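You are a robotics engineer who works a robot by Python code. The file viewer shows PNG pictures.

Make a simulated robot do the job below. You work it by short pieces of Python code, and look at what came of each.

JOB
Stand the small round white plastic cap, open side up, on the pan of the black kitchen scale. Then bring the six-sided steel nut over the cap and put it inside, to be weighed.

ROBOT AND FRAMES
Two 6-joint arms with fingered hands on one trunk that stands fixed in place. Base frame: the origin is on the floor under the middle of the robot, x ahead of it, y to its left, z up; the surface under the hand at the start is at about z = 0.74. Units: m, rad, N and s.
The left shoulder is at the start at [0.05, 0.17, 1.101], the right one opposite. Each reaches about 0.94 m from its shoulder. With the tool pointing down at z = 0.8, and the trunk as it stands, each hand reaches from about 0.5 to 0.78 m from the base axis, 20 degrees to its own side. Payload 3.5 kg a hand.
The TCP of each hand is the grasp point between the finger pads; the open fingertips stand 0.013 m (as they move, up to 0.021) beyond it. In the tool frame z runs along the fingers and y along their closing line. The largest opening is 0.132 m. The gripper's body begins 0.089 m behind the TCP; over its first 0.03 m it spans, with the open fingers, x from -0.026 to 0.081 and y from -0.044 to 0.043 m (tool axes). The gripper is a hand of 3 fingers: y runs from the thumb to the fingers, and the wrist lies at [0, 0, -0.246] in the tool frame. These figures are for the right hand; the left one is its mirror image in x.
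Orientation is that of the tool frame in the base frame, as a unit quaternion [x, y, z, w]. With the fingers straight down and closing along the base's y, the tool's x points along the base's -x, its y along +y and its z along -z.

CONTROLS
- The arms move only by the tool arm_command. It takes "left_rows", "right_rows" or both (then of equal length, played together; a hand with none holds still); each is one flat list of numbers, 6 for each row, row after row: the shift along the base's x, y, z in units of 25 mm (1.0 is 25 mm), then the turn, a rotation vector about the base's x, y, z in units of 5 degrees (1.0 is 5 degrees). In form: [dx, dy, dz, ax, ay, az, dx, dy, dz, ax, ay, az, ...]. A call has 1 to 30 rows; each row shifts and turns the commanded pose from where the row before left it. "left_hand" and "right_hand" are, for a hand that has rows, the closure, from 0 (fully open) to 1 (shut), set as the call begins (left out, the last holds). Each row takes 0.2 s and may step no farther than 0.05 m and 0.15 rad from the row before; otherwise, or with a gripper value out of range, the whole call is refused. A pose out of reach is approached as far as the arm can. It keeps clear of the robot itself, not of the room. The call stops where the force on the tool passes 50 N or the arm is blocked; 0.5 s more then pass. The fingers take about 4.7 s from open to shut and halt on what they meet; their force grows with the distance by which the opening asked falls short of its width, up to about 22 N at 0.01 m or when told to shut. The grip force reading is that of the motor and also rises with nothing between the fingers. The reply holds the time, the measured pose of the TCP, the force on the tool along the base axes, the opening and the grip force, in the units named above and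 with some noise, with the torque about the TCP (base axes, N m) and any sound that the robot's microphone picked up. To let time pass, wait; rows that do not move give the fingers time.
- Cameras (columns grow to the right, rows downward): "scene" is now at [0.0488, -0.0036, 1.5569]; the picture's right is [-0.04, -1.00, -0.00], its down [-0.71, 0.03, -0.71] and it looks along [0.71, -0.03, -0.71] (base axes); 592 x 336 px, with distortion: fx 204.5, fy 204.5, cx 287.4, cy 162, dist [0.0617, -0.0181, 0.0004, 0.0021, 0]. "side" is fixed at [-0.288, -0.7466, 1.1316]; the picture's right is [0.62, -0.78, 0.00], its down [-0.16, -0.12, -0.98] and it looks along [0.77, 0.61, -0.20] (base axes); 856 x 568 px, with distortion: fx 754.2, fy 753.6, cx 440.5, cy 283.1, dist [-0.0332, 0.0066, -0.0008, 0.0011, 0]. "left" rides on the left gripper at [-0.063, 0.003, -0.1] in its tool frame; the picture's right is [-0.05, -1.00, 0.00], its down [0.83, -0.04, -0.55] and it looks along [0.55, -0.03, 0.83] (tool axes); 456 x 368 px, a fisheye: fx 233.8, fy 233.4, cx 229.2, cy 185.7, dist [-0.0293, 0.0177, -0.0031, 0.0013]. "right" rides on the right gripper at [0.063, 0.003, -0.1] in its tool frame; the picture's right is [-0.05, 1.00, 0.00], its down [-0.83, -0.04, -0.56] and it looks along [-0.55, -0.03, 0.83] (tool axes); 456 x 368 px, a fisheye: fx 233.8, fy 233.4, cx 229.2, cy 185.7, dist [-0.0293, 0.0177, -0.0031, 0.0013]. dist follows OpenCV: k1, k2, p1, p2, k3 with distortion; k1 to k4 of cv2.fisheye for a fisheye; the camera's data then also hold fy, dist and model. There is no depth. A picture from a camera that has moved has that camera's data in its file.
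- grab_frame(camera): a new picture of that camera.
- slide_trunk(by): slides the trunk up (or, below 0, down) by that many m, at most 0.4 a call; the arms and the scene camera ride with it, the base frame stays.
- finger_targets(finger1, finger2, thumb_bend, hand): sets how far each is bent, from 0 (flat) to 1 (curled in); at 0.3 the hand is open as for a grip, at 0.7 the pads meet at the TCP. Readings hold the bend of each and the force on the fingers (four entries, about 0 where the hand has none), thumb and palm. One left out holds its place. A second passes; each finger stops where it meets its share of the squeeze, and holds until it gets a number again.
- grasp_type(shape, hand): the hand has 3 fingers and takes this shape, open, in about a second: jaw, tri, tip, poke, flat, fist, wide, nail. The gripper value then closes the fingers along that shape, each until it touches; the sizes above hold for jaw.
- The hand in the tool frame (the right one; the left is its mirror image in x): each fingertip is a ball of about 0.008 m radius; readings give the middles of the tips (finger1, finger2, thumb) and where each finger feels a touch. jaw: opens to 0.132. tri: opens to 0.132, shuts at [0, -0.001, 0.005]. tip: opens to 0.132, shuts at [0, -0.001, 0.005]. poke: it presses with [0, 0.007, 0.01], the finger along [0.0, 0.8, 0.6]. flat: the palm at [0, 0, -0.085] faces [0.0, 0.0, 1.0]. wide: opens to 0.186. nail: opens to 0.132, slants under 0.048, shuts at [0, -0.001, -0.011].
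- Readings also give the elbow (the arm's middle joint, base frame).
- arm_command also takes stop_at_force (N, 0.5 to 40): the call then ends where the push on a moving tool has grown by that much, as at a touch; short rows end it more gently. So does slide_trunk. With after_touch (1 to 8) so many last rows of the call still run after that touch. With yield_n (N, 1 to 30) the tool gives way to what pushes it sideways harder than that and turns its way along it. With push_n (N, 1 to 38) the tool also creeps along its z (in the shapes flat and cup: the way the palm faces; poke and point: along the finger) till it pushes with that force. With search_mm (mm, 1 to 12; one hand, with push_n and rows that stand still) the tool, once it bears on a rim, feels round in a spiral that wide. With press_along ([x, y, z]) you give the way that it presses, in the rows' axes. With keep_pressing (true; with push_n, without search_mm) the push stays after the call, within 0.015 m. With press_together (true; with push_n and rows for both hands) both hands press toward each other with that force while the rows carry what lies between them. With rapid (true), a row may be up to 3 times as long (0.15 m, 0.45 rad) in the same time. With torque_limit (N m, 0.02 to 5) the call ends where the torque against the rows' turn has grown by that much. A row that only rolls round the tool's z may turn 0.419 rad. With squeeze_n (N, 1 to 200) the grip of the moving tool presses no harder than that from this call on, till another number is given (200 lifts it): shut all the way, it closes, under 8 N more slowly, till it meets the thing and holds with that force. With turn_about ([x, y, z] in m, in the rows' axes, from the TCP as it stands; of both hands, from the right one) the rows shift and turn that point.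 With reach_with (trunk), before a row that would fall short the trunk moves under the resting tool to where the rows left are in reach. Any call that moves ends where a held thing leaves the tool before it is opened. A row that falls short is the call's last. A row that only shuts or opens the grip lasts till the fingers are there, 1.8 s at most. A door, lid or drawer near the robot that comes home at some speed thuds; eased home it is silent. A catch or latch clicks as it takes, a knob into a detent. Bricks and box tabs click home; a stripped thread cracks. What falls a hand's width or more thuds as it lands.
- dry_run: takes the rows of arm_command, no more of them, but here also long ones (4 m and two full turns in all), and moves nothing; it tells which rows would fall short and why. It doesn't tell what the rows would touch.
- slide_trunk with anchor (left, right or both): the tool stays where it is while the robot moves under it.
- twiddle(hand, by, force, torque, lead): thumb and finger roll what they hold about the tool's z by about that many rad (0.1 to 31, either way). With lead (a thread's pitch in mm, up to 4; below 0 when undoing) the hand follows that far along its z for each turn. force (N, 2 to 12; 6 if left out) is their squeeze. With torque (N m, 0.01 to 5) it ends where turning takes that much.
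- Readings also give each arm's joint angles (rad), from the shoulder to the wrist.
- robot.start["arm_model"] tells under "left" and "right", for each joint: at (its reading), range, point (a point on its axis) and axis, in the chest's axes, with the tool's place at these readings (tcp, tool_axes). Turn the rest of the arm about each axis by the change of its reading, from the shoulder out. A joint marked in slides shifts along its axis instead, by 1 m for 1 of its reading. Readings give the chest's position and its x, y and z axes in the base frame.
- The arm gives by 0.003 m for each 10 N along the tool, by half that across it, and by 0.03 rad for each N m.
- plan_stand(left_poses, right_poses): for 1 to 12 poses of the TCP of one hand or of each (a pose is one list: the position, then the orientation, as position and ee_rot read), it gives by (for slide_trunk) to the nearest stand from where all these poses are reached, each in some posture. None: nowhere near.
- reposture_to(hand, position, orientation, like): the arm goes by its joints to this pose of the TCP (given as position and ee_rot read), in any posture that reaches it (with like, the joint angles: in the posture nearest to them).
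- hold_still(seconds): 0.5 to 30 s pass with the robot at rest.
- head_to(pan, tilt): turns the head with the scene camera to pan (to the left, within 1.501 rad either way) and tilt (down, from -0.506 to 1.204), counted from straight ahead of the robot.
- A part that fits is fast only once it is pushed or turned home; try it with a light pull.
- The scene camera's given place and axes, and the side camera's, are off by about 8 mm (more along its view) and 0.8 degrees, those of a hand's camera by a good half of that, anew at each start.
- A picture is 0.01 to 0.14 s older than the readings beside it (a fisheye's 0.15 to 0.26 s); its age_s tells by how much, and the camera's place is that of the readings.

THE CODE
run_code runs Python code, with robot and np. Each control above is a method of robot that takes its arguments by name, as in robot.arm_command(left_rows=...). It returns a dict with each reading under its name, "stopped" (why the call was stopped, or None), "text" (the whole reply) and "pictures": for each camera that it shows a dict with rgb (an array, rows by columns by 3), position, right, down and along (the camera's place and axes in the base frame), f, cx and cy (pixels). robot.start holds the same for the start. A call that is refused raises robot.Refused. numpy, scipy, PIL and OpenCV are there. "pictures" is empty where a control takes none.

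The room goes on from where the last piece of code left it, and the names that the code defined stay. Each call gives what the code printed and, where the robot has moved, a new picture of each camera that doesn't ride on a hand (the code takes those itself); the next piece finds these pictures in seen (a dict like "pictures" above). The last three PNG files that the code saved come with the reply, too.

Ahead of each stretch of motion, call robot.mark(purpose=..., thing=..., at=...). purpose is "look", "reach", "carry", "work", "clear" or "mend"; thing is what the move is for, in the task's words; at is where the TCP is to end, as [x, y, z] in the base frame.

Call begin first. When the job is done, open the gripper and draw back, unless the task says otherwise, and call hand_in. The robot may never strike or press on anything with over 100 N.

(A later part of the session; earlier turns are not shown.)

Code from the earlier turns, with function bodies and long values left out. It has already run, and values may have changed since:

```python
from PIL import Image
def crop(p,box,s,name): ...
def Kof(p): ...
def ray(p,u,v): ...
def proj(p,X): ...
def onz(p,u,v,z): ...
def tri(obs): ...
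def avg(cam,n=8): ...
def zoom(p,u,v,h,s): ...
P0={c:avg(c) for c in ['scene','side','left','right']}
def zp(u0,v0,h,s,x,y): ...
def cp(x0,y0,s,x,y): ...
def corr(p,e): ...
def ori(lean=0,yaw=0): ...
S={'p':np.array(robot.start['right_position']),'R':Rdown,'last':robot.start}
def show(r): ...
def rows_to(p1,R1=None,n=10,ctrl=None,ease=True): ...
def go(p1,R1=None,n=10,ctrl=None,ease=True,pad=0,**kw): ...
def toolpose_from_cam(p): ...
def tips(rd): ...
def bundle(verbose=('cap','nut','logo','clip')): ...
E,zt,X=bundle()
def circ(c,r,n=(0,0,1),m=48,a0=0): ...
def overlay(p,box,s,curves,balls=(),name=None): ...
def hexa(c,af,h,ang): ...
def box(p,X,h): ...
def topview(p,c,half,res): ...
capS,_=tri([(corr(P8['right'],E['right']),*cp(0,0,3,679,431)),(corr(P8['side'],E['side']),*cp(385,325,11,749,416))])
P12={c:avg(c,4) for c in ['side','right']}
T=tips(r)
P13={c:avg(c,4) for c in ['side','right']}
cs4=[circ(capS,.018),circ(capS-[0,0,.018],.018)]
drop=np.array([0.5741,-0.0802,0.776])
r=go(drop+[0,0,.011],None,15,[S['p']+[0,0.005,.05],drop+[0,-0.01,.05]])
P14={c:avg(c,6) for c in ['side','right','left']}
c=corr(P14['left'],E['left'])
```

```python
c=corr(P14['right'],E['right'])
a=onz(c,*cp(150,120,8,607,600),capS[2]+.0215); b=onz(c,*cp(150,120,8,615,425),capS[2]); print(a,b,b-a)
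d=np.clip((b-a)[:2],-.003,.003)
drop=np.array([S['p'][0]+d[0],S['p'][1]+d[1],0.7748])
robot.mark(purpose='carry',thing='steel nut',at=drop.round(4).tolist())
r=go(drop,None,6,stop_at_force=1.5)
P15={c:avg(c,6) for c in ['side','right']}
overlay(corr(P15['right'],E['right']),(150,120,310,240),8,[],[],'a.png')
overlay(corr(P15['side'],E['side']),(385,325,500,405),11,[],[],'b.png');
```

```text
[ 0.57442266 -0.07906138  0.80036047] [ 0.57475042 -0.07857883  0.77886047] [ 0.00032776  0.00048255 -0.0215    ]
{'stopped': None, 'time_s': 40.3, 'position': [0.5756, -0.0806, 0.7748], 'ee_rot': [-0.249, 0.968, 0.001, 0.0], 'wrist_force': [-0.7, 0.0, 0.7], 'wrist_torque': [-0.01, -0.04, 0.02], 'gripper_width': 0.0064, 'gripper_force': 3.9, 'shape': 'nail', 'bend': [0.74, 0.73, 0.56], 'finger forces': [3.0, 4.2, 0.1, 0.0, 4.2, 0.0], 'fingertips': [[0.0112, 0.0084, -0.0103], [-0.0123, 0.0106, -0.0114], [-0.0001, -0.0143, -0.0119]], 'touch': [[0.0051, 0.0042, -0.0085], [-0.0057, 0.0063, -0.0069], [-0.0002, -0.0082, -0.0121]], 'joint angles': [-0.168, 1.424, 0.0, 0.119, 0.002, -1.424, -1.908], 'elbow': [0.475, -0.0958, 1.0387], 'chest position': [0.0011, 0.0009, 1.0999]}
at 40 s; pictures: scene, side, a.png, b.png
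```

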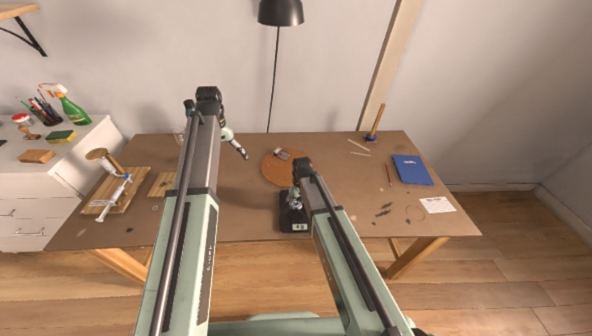

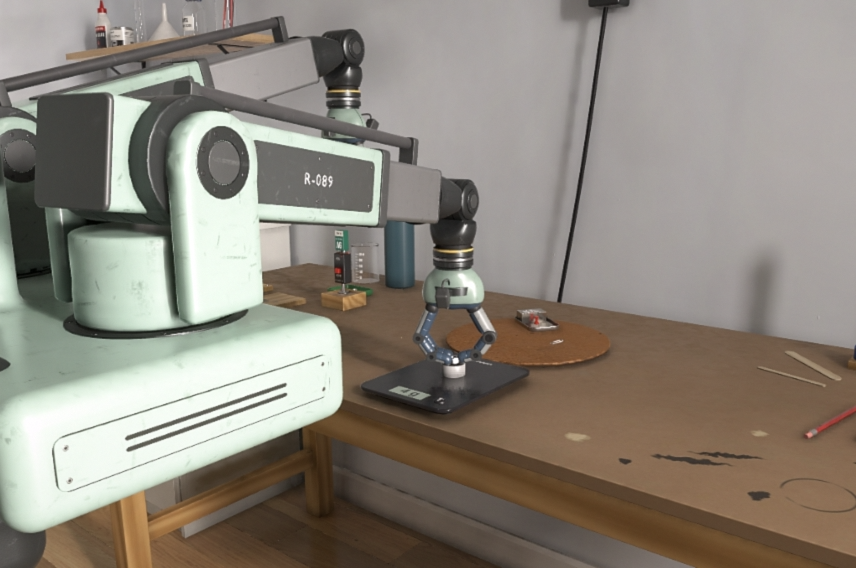

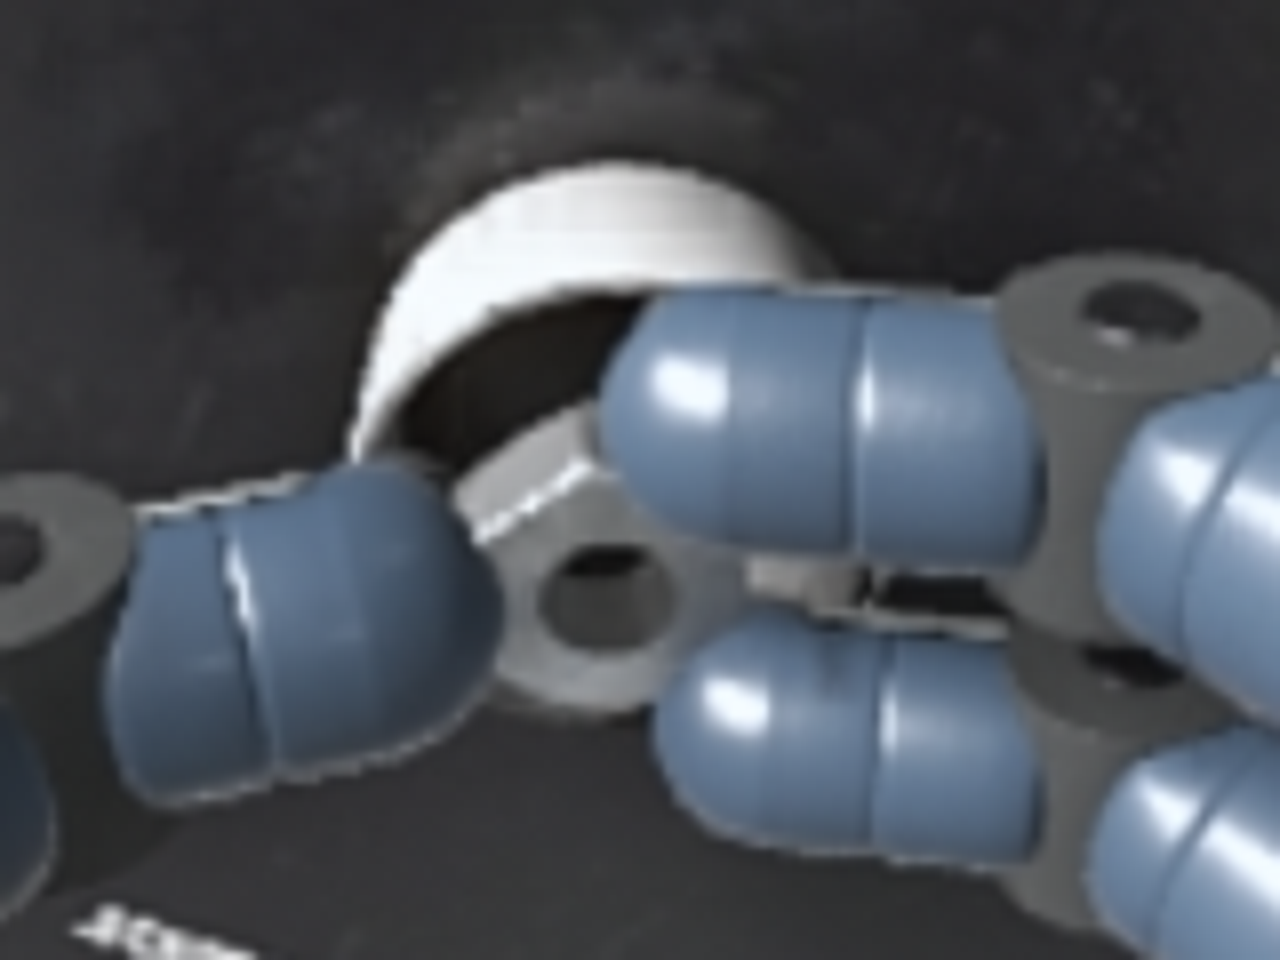

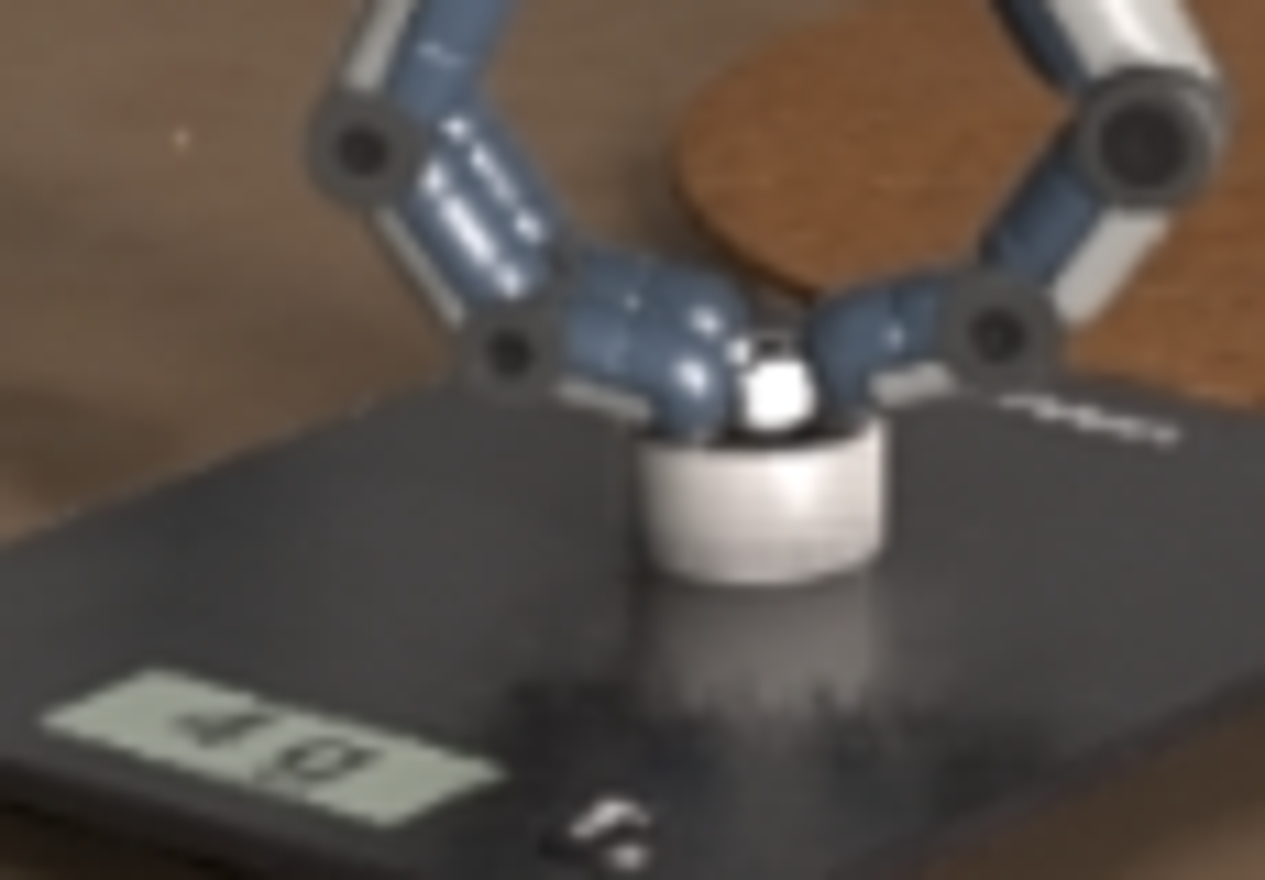

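```python
robot.mark(purpose='clear',thing='steel nut',at=drop.round(4).tolist())
r=robot.arm_command(right_rows=[0]*6*4,right_hand=0.79); show(r)
P16={c:avg(c,4) for c in ['side','right']}
overlay(corr(P16['right'],E['right']),(150,120,310,240),8,[],[],'a.png')
overlay(corr(P16['side'],E['side']),(385,325,500,405),11,[],[],'b.png');
```

```text
{'stopped': None, 'time_s': 42.0, 'position': [0.5756, -0.0806, 0.7748], 'ee_rot': [-0.249, 0.968, 0.001, 0.0], 'wrist_force': [0.0, -0.8, 0.5], 'mean force': [0.14, 0.04, -0.05], 'wrist_torque': [0.03, 0.05, 0.06], 'gripper_width': 0.0266, 'gripper_force': 0.0, 'shape': 'nail', 'bend': [0.67, 0.67, 0.5], 'finger forces': [0.0, 0.0, 0.1, 0.0, 0.0, 0.0], 'fingertips': [[0.0121, 0.0213, -0.011], [-0.012, 0.0221, -0.0104], [0.0004, -0.0223, -0.0117]], 'joint angles': [-0.168, 1.424, 0.0, 0.119, 0.002, -1.422, -1.908], 'elbow': [0.475, -0.0958, 1.0387], 'chest position': [0.0011, 0.0009, 1.0999]}
at 42 s; pictures: scene, side, a.png, b.png
```

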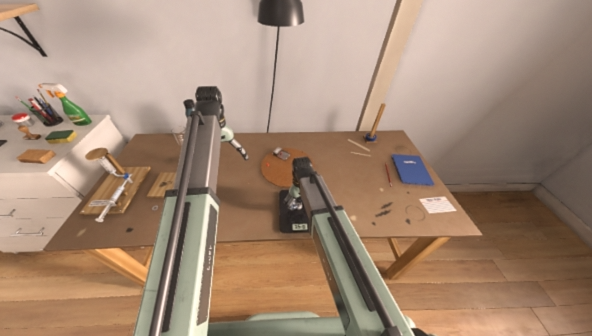

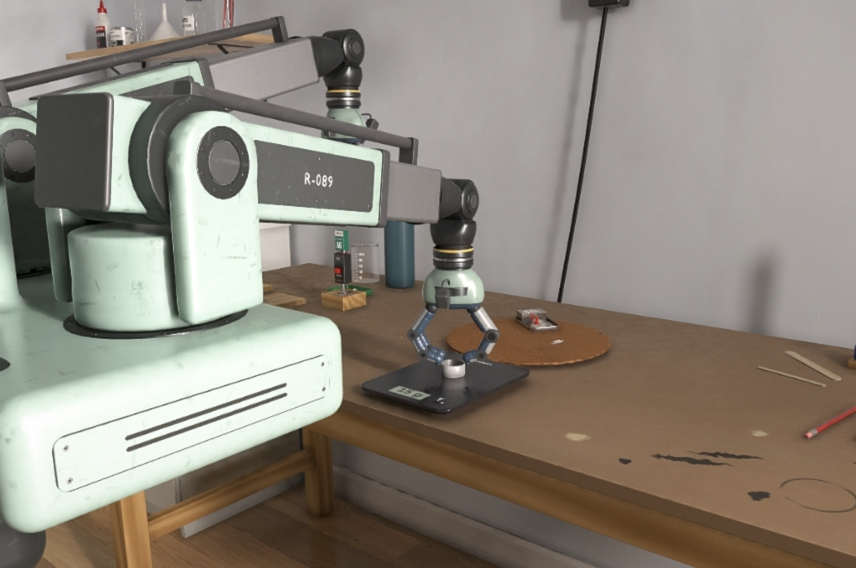

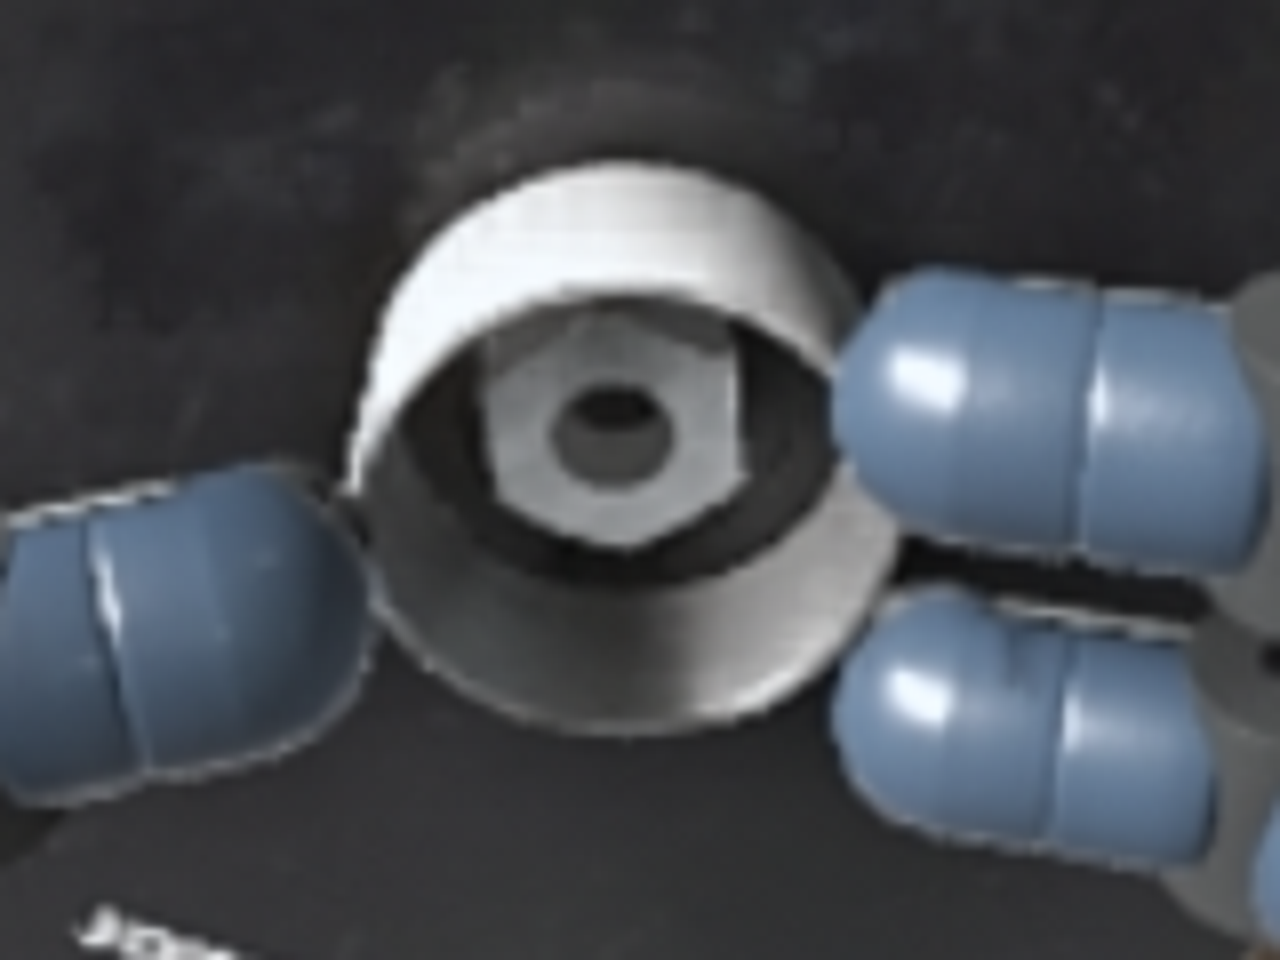

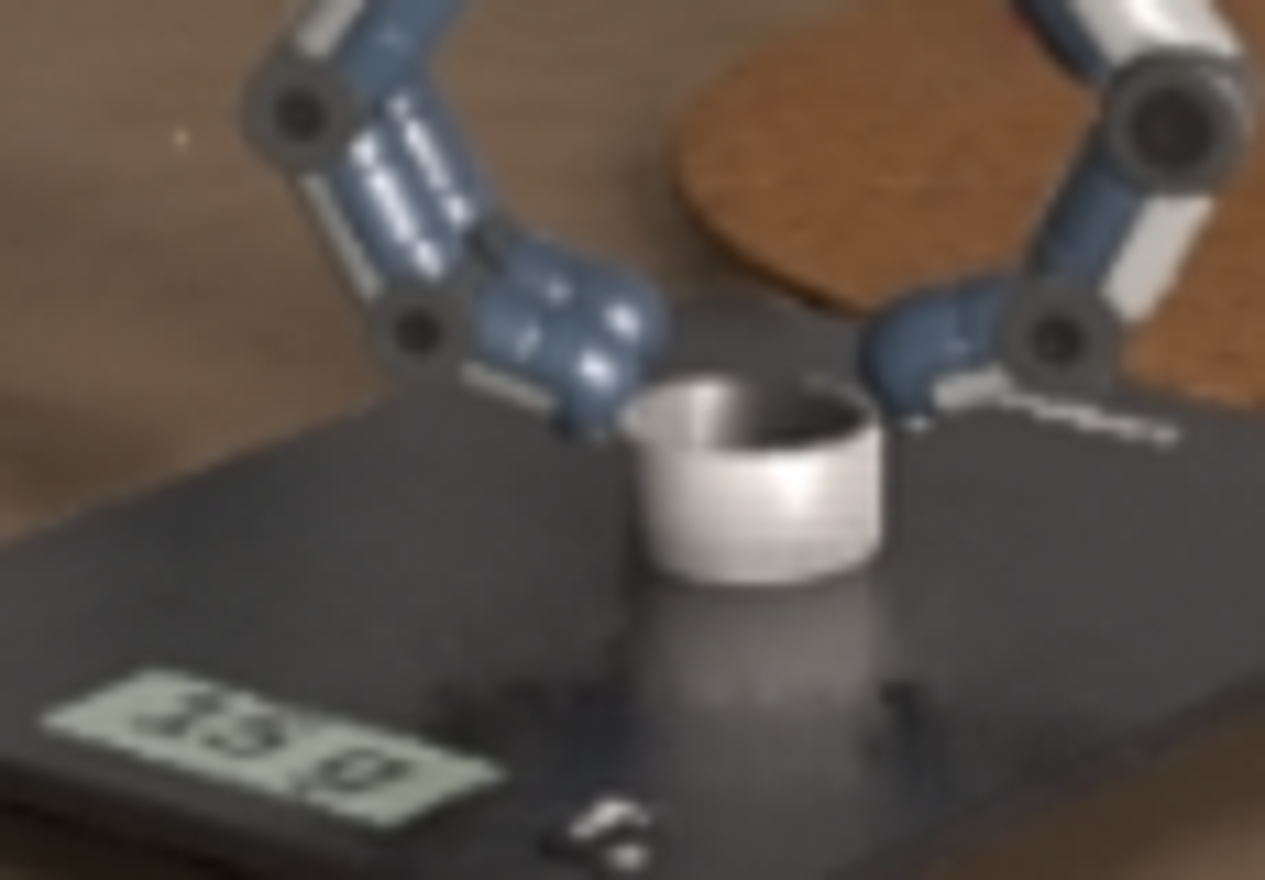

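```python
end=np.array([0.535,-0.15,0.94])
robot.mark(purpose='clear',thing='steel nut',at=end.tolist())
r=go(end,None,13,[S['p']+[0,0,.10]],right_hand=0.0)
P17={c:avg(c,6) for c in ['side','right','scene']}
crop(P17['right'],(0,0,456,368),3,'a.png')
f=lambda p:np.array(Image.fromarray(p['rgb']).crop((340,290,640,430)).resize((1200,560),Image.BICUBIC))
Image.fromarray(np.vstack([f(P0['side']),f(P17['side'])])).save('b.png')
```

```text
{'stopped': None, 'time_s': 45.2, 'position': [0.5361, -0.1521, 0.9402], 'ee_rot': [-0.249, 0.968, 0.002, 0.0], 'wrist_force': [0.7, 0.6, -0.7], 'wrist_torque': [0.04, 0.01, 0.03], 'gripper_width': 0.132, 'gripper_force': 0.1, 'shape': 'nail', 'bend': [0.3, 0.3, 0.28], 'finger forces': [0.0, 0.0, 0.1, 0.0, 0.0, 0.0], 'fingertips': [[0.0118, 0.0738, 0.006], [-0.0118, 0.0743, 0.006], [0.0001, -0.0743, 0.0052]], 'joint angles': [-0.038, 1.747, 0.0, 0.073, 0.002, -1.747, -2.037], 'elbow': [0.4368, -0.1584, 1.1669], 'chest position': [0.001, 0.0008, 1.0999]}
at 45 s; pictures: scene, side, a.png, b.png
```

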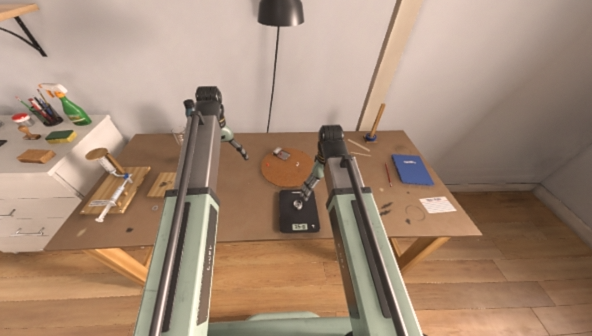

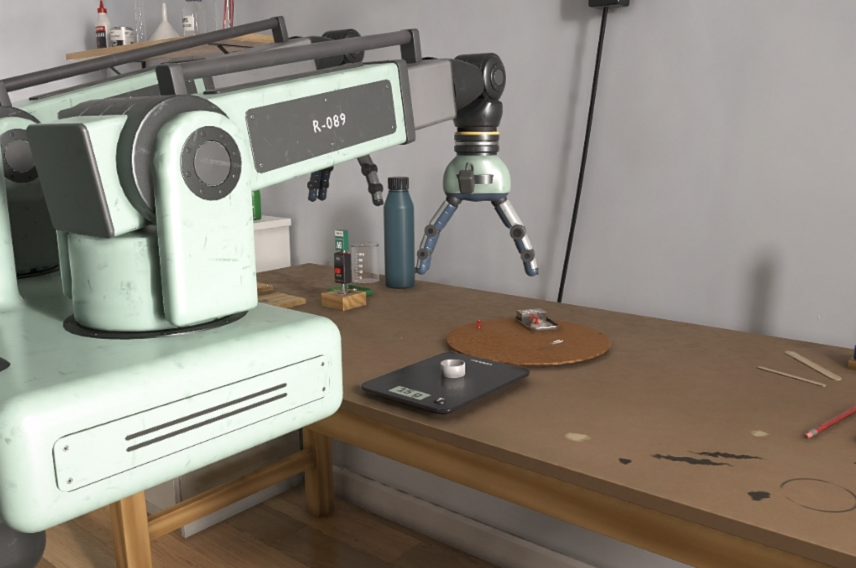

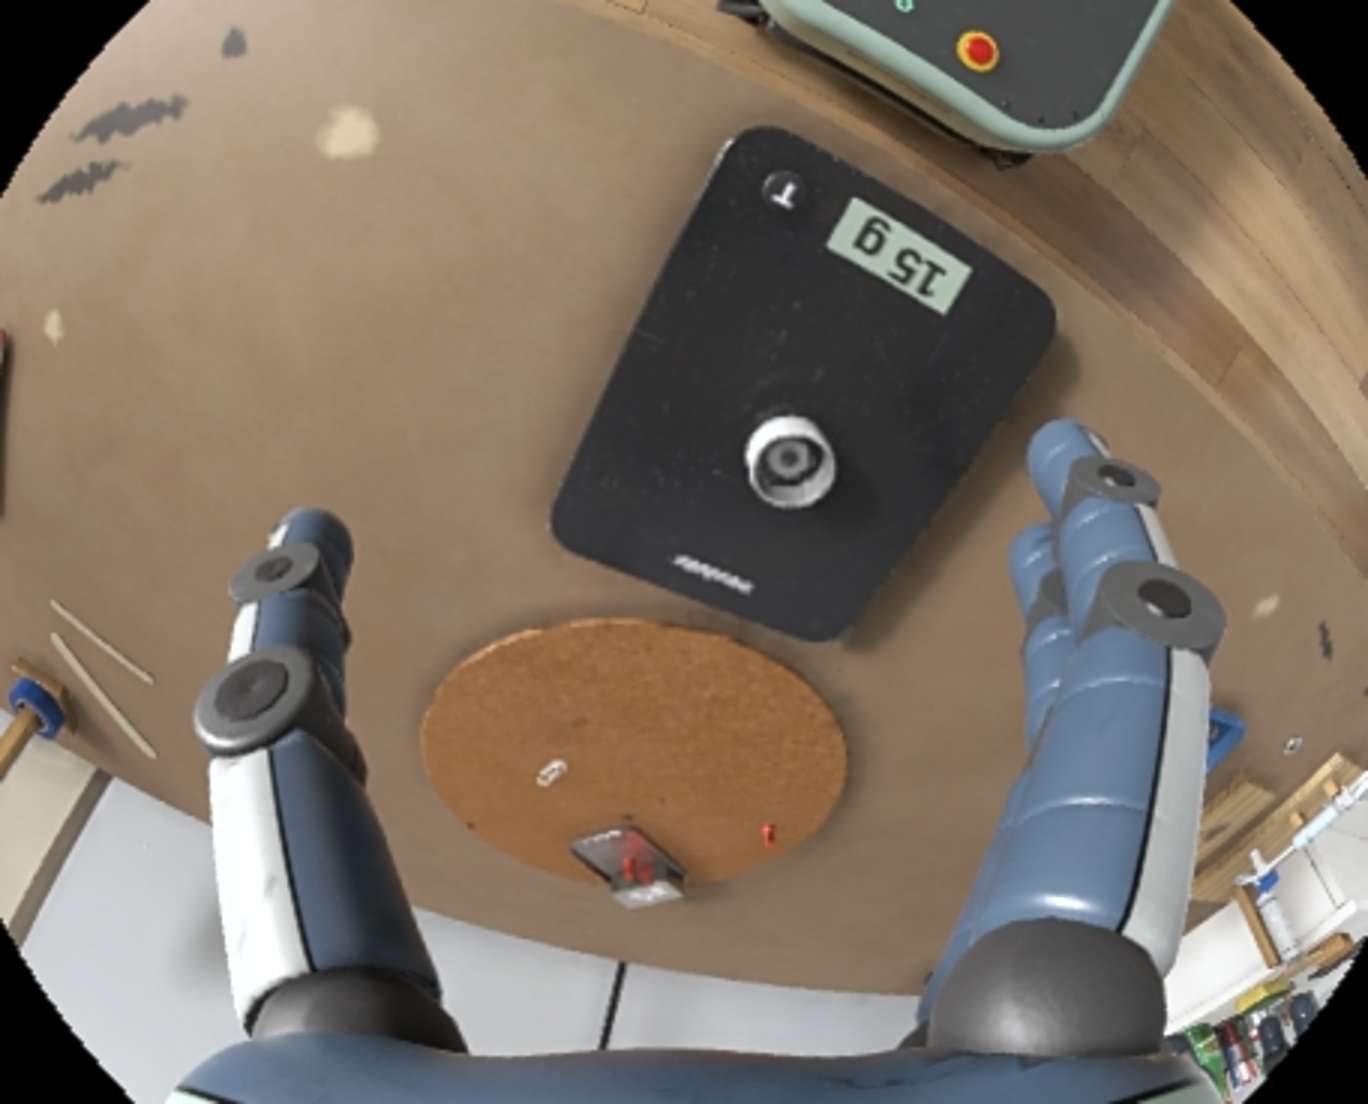

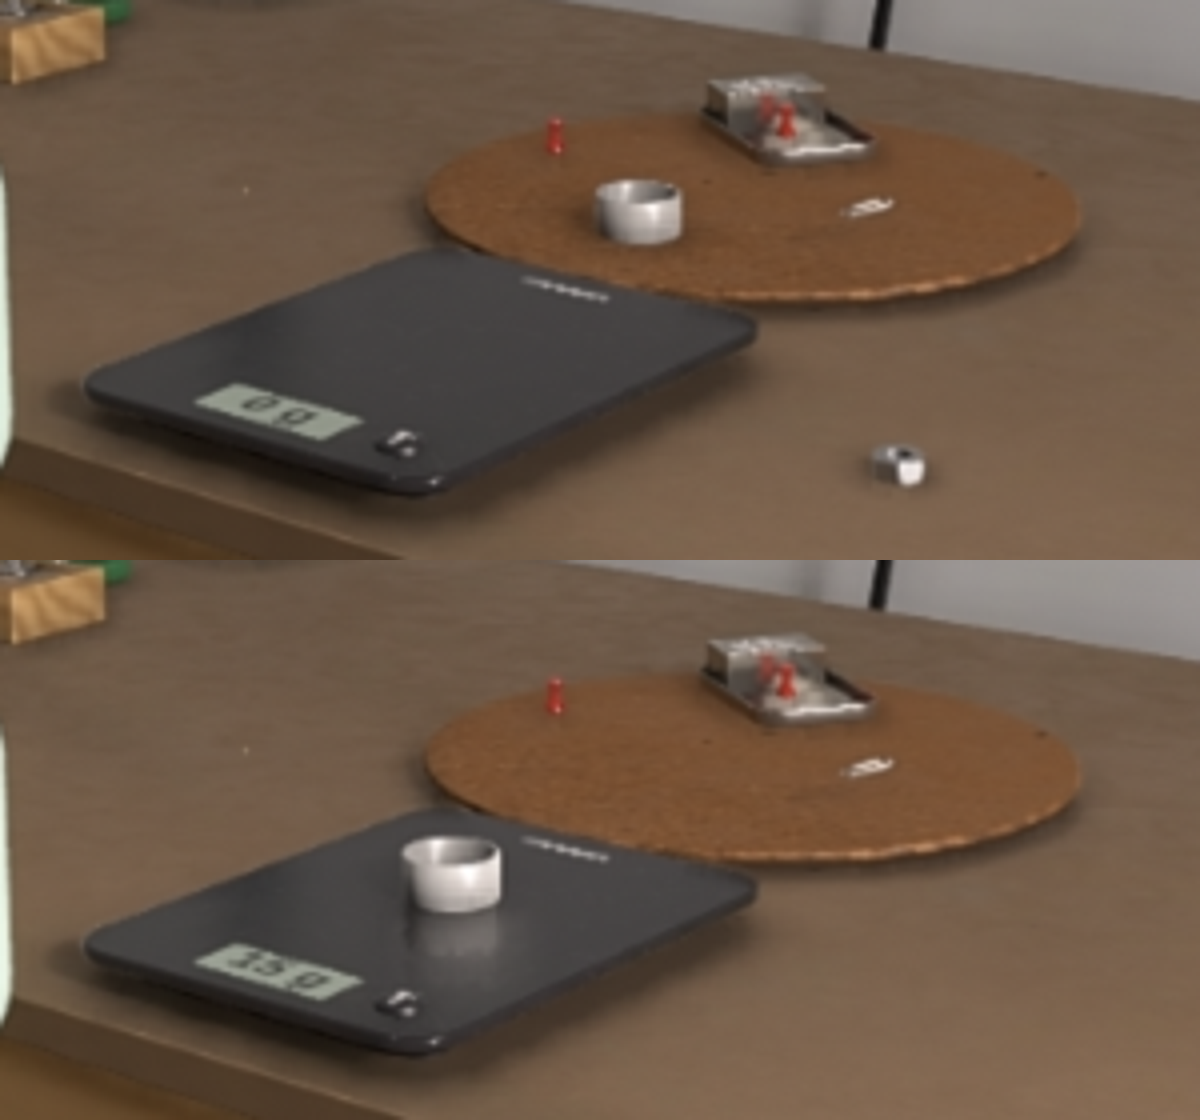

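Request:
hand_in()

```text
Handed in.
```

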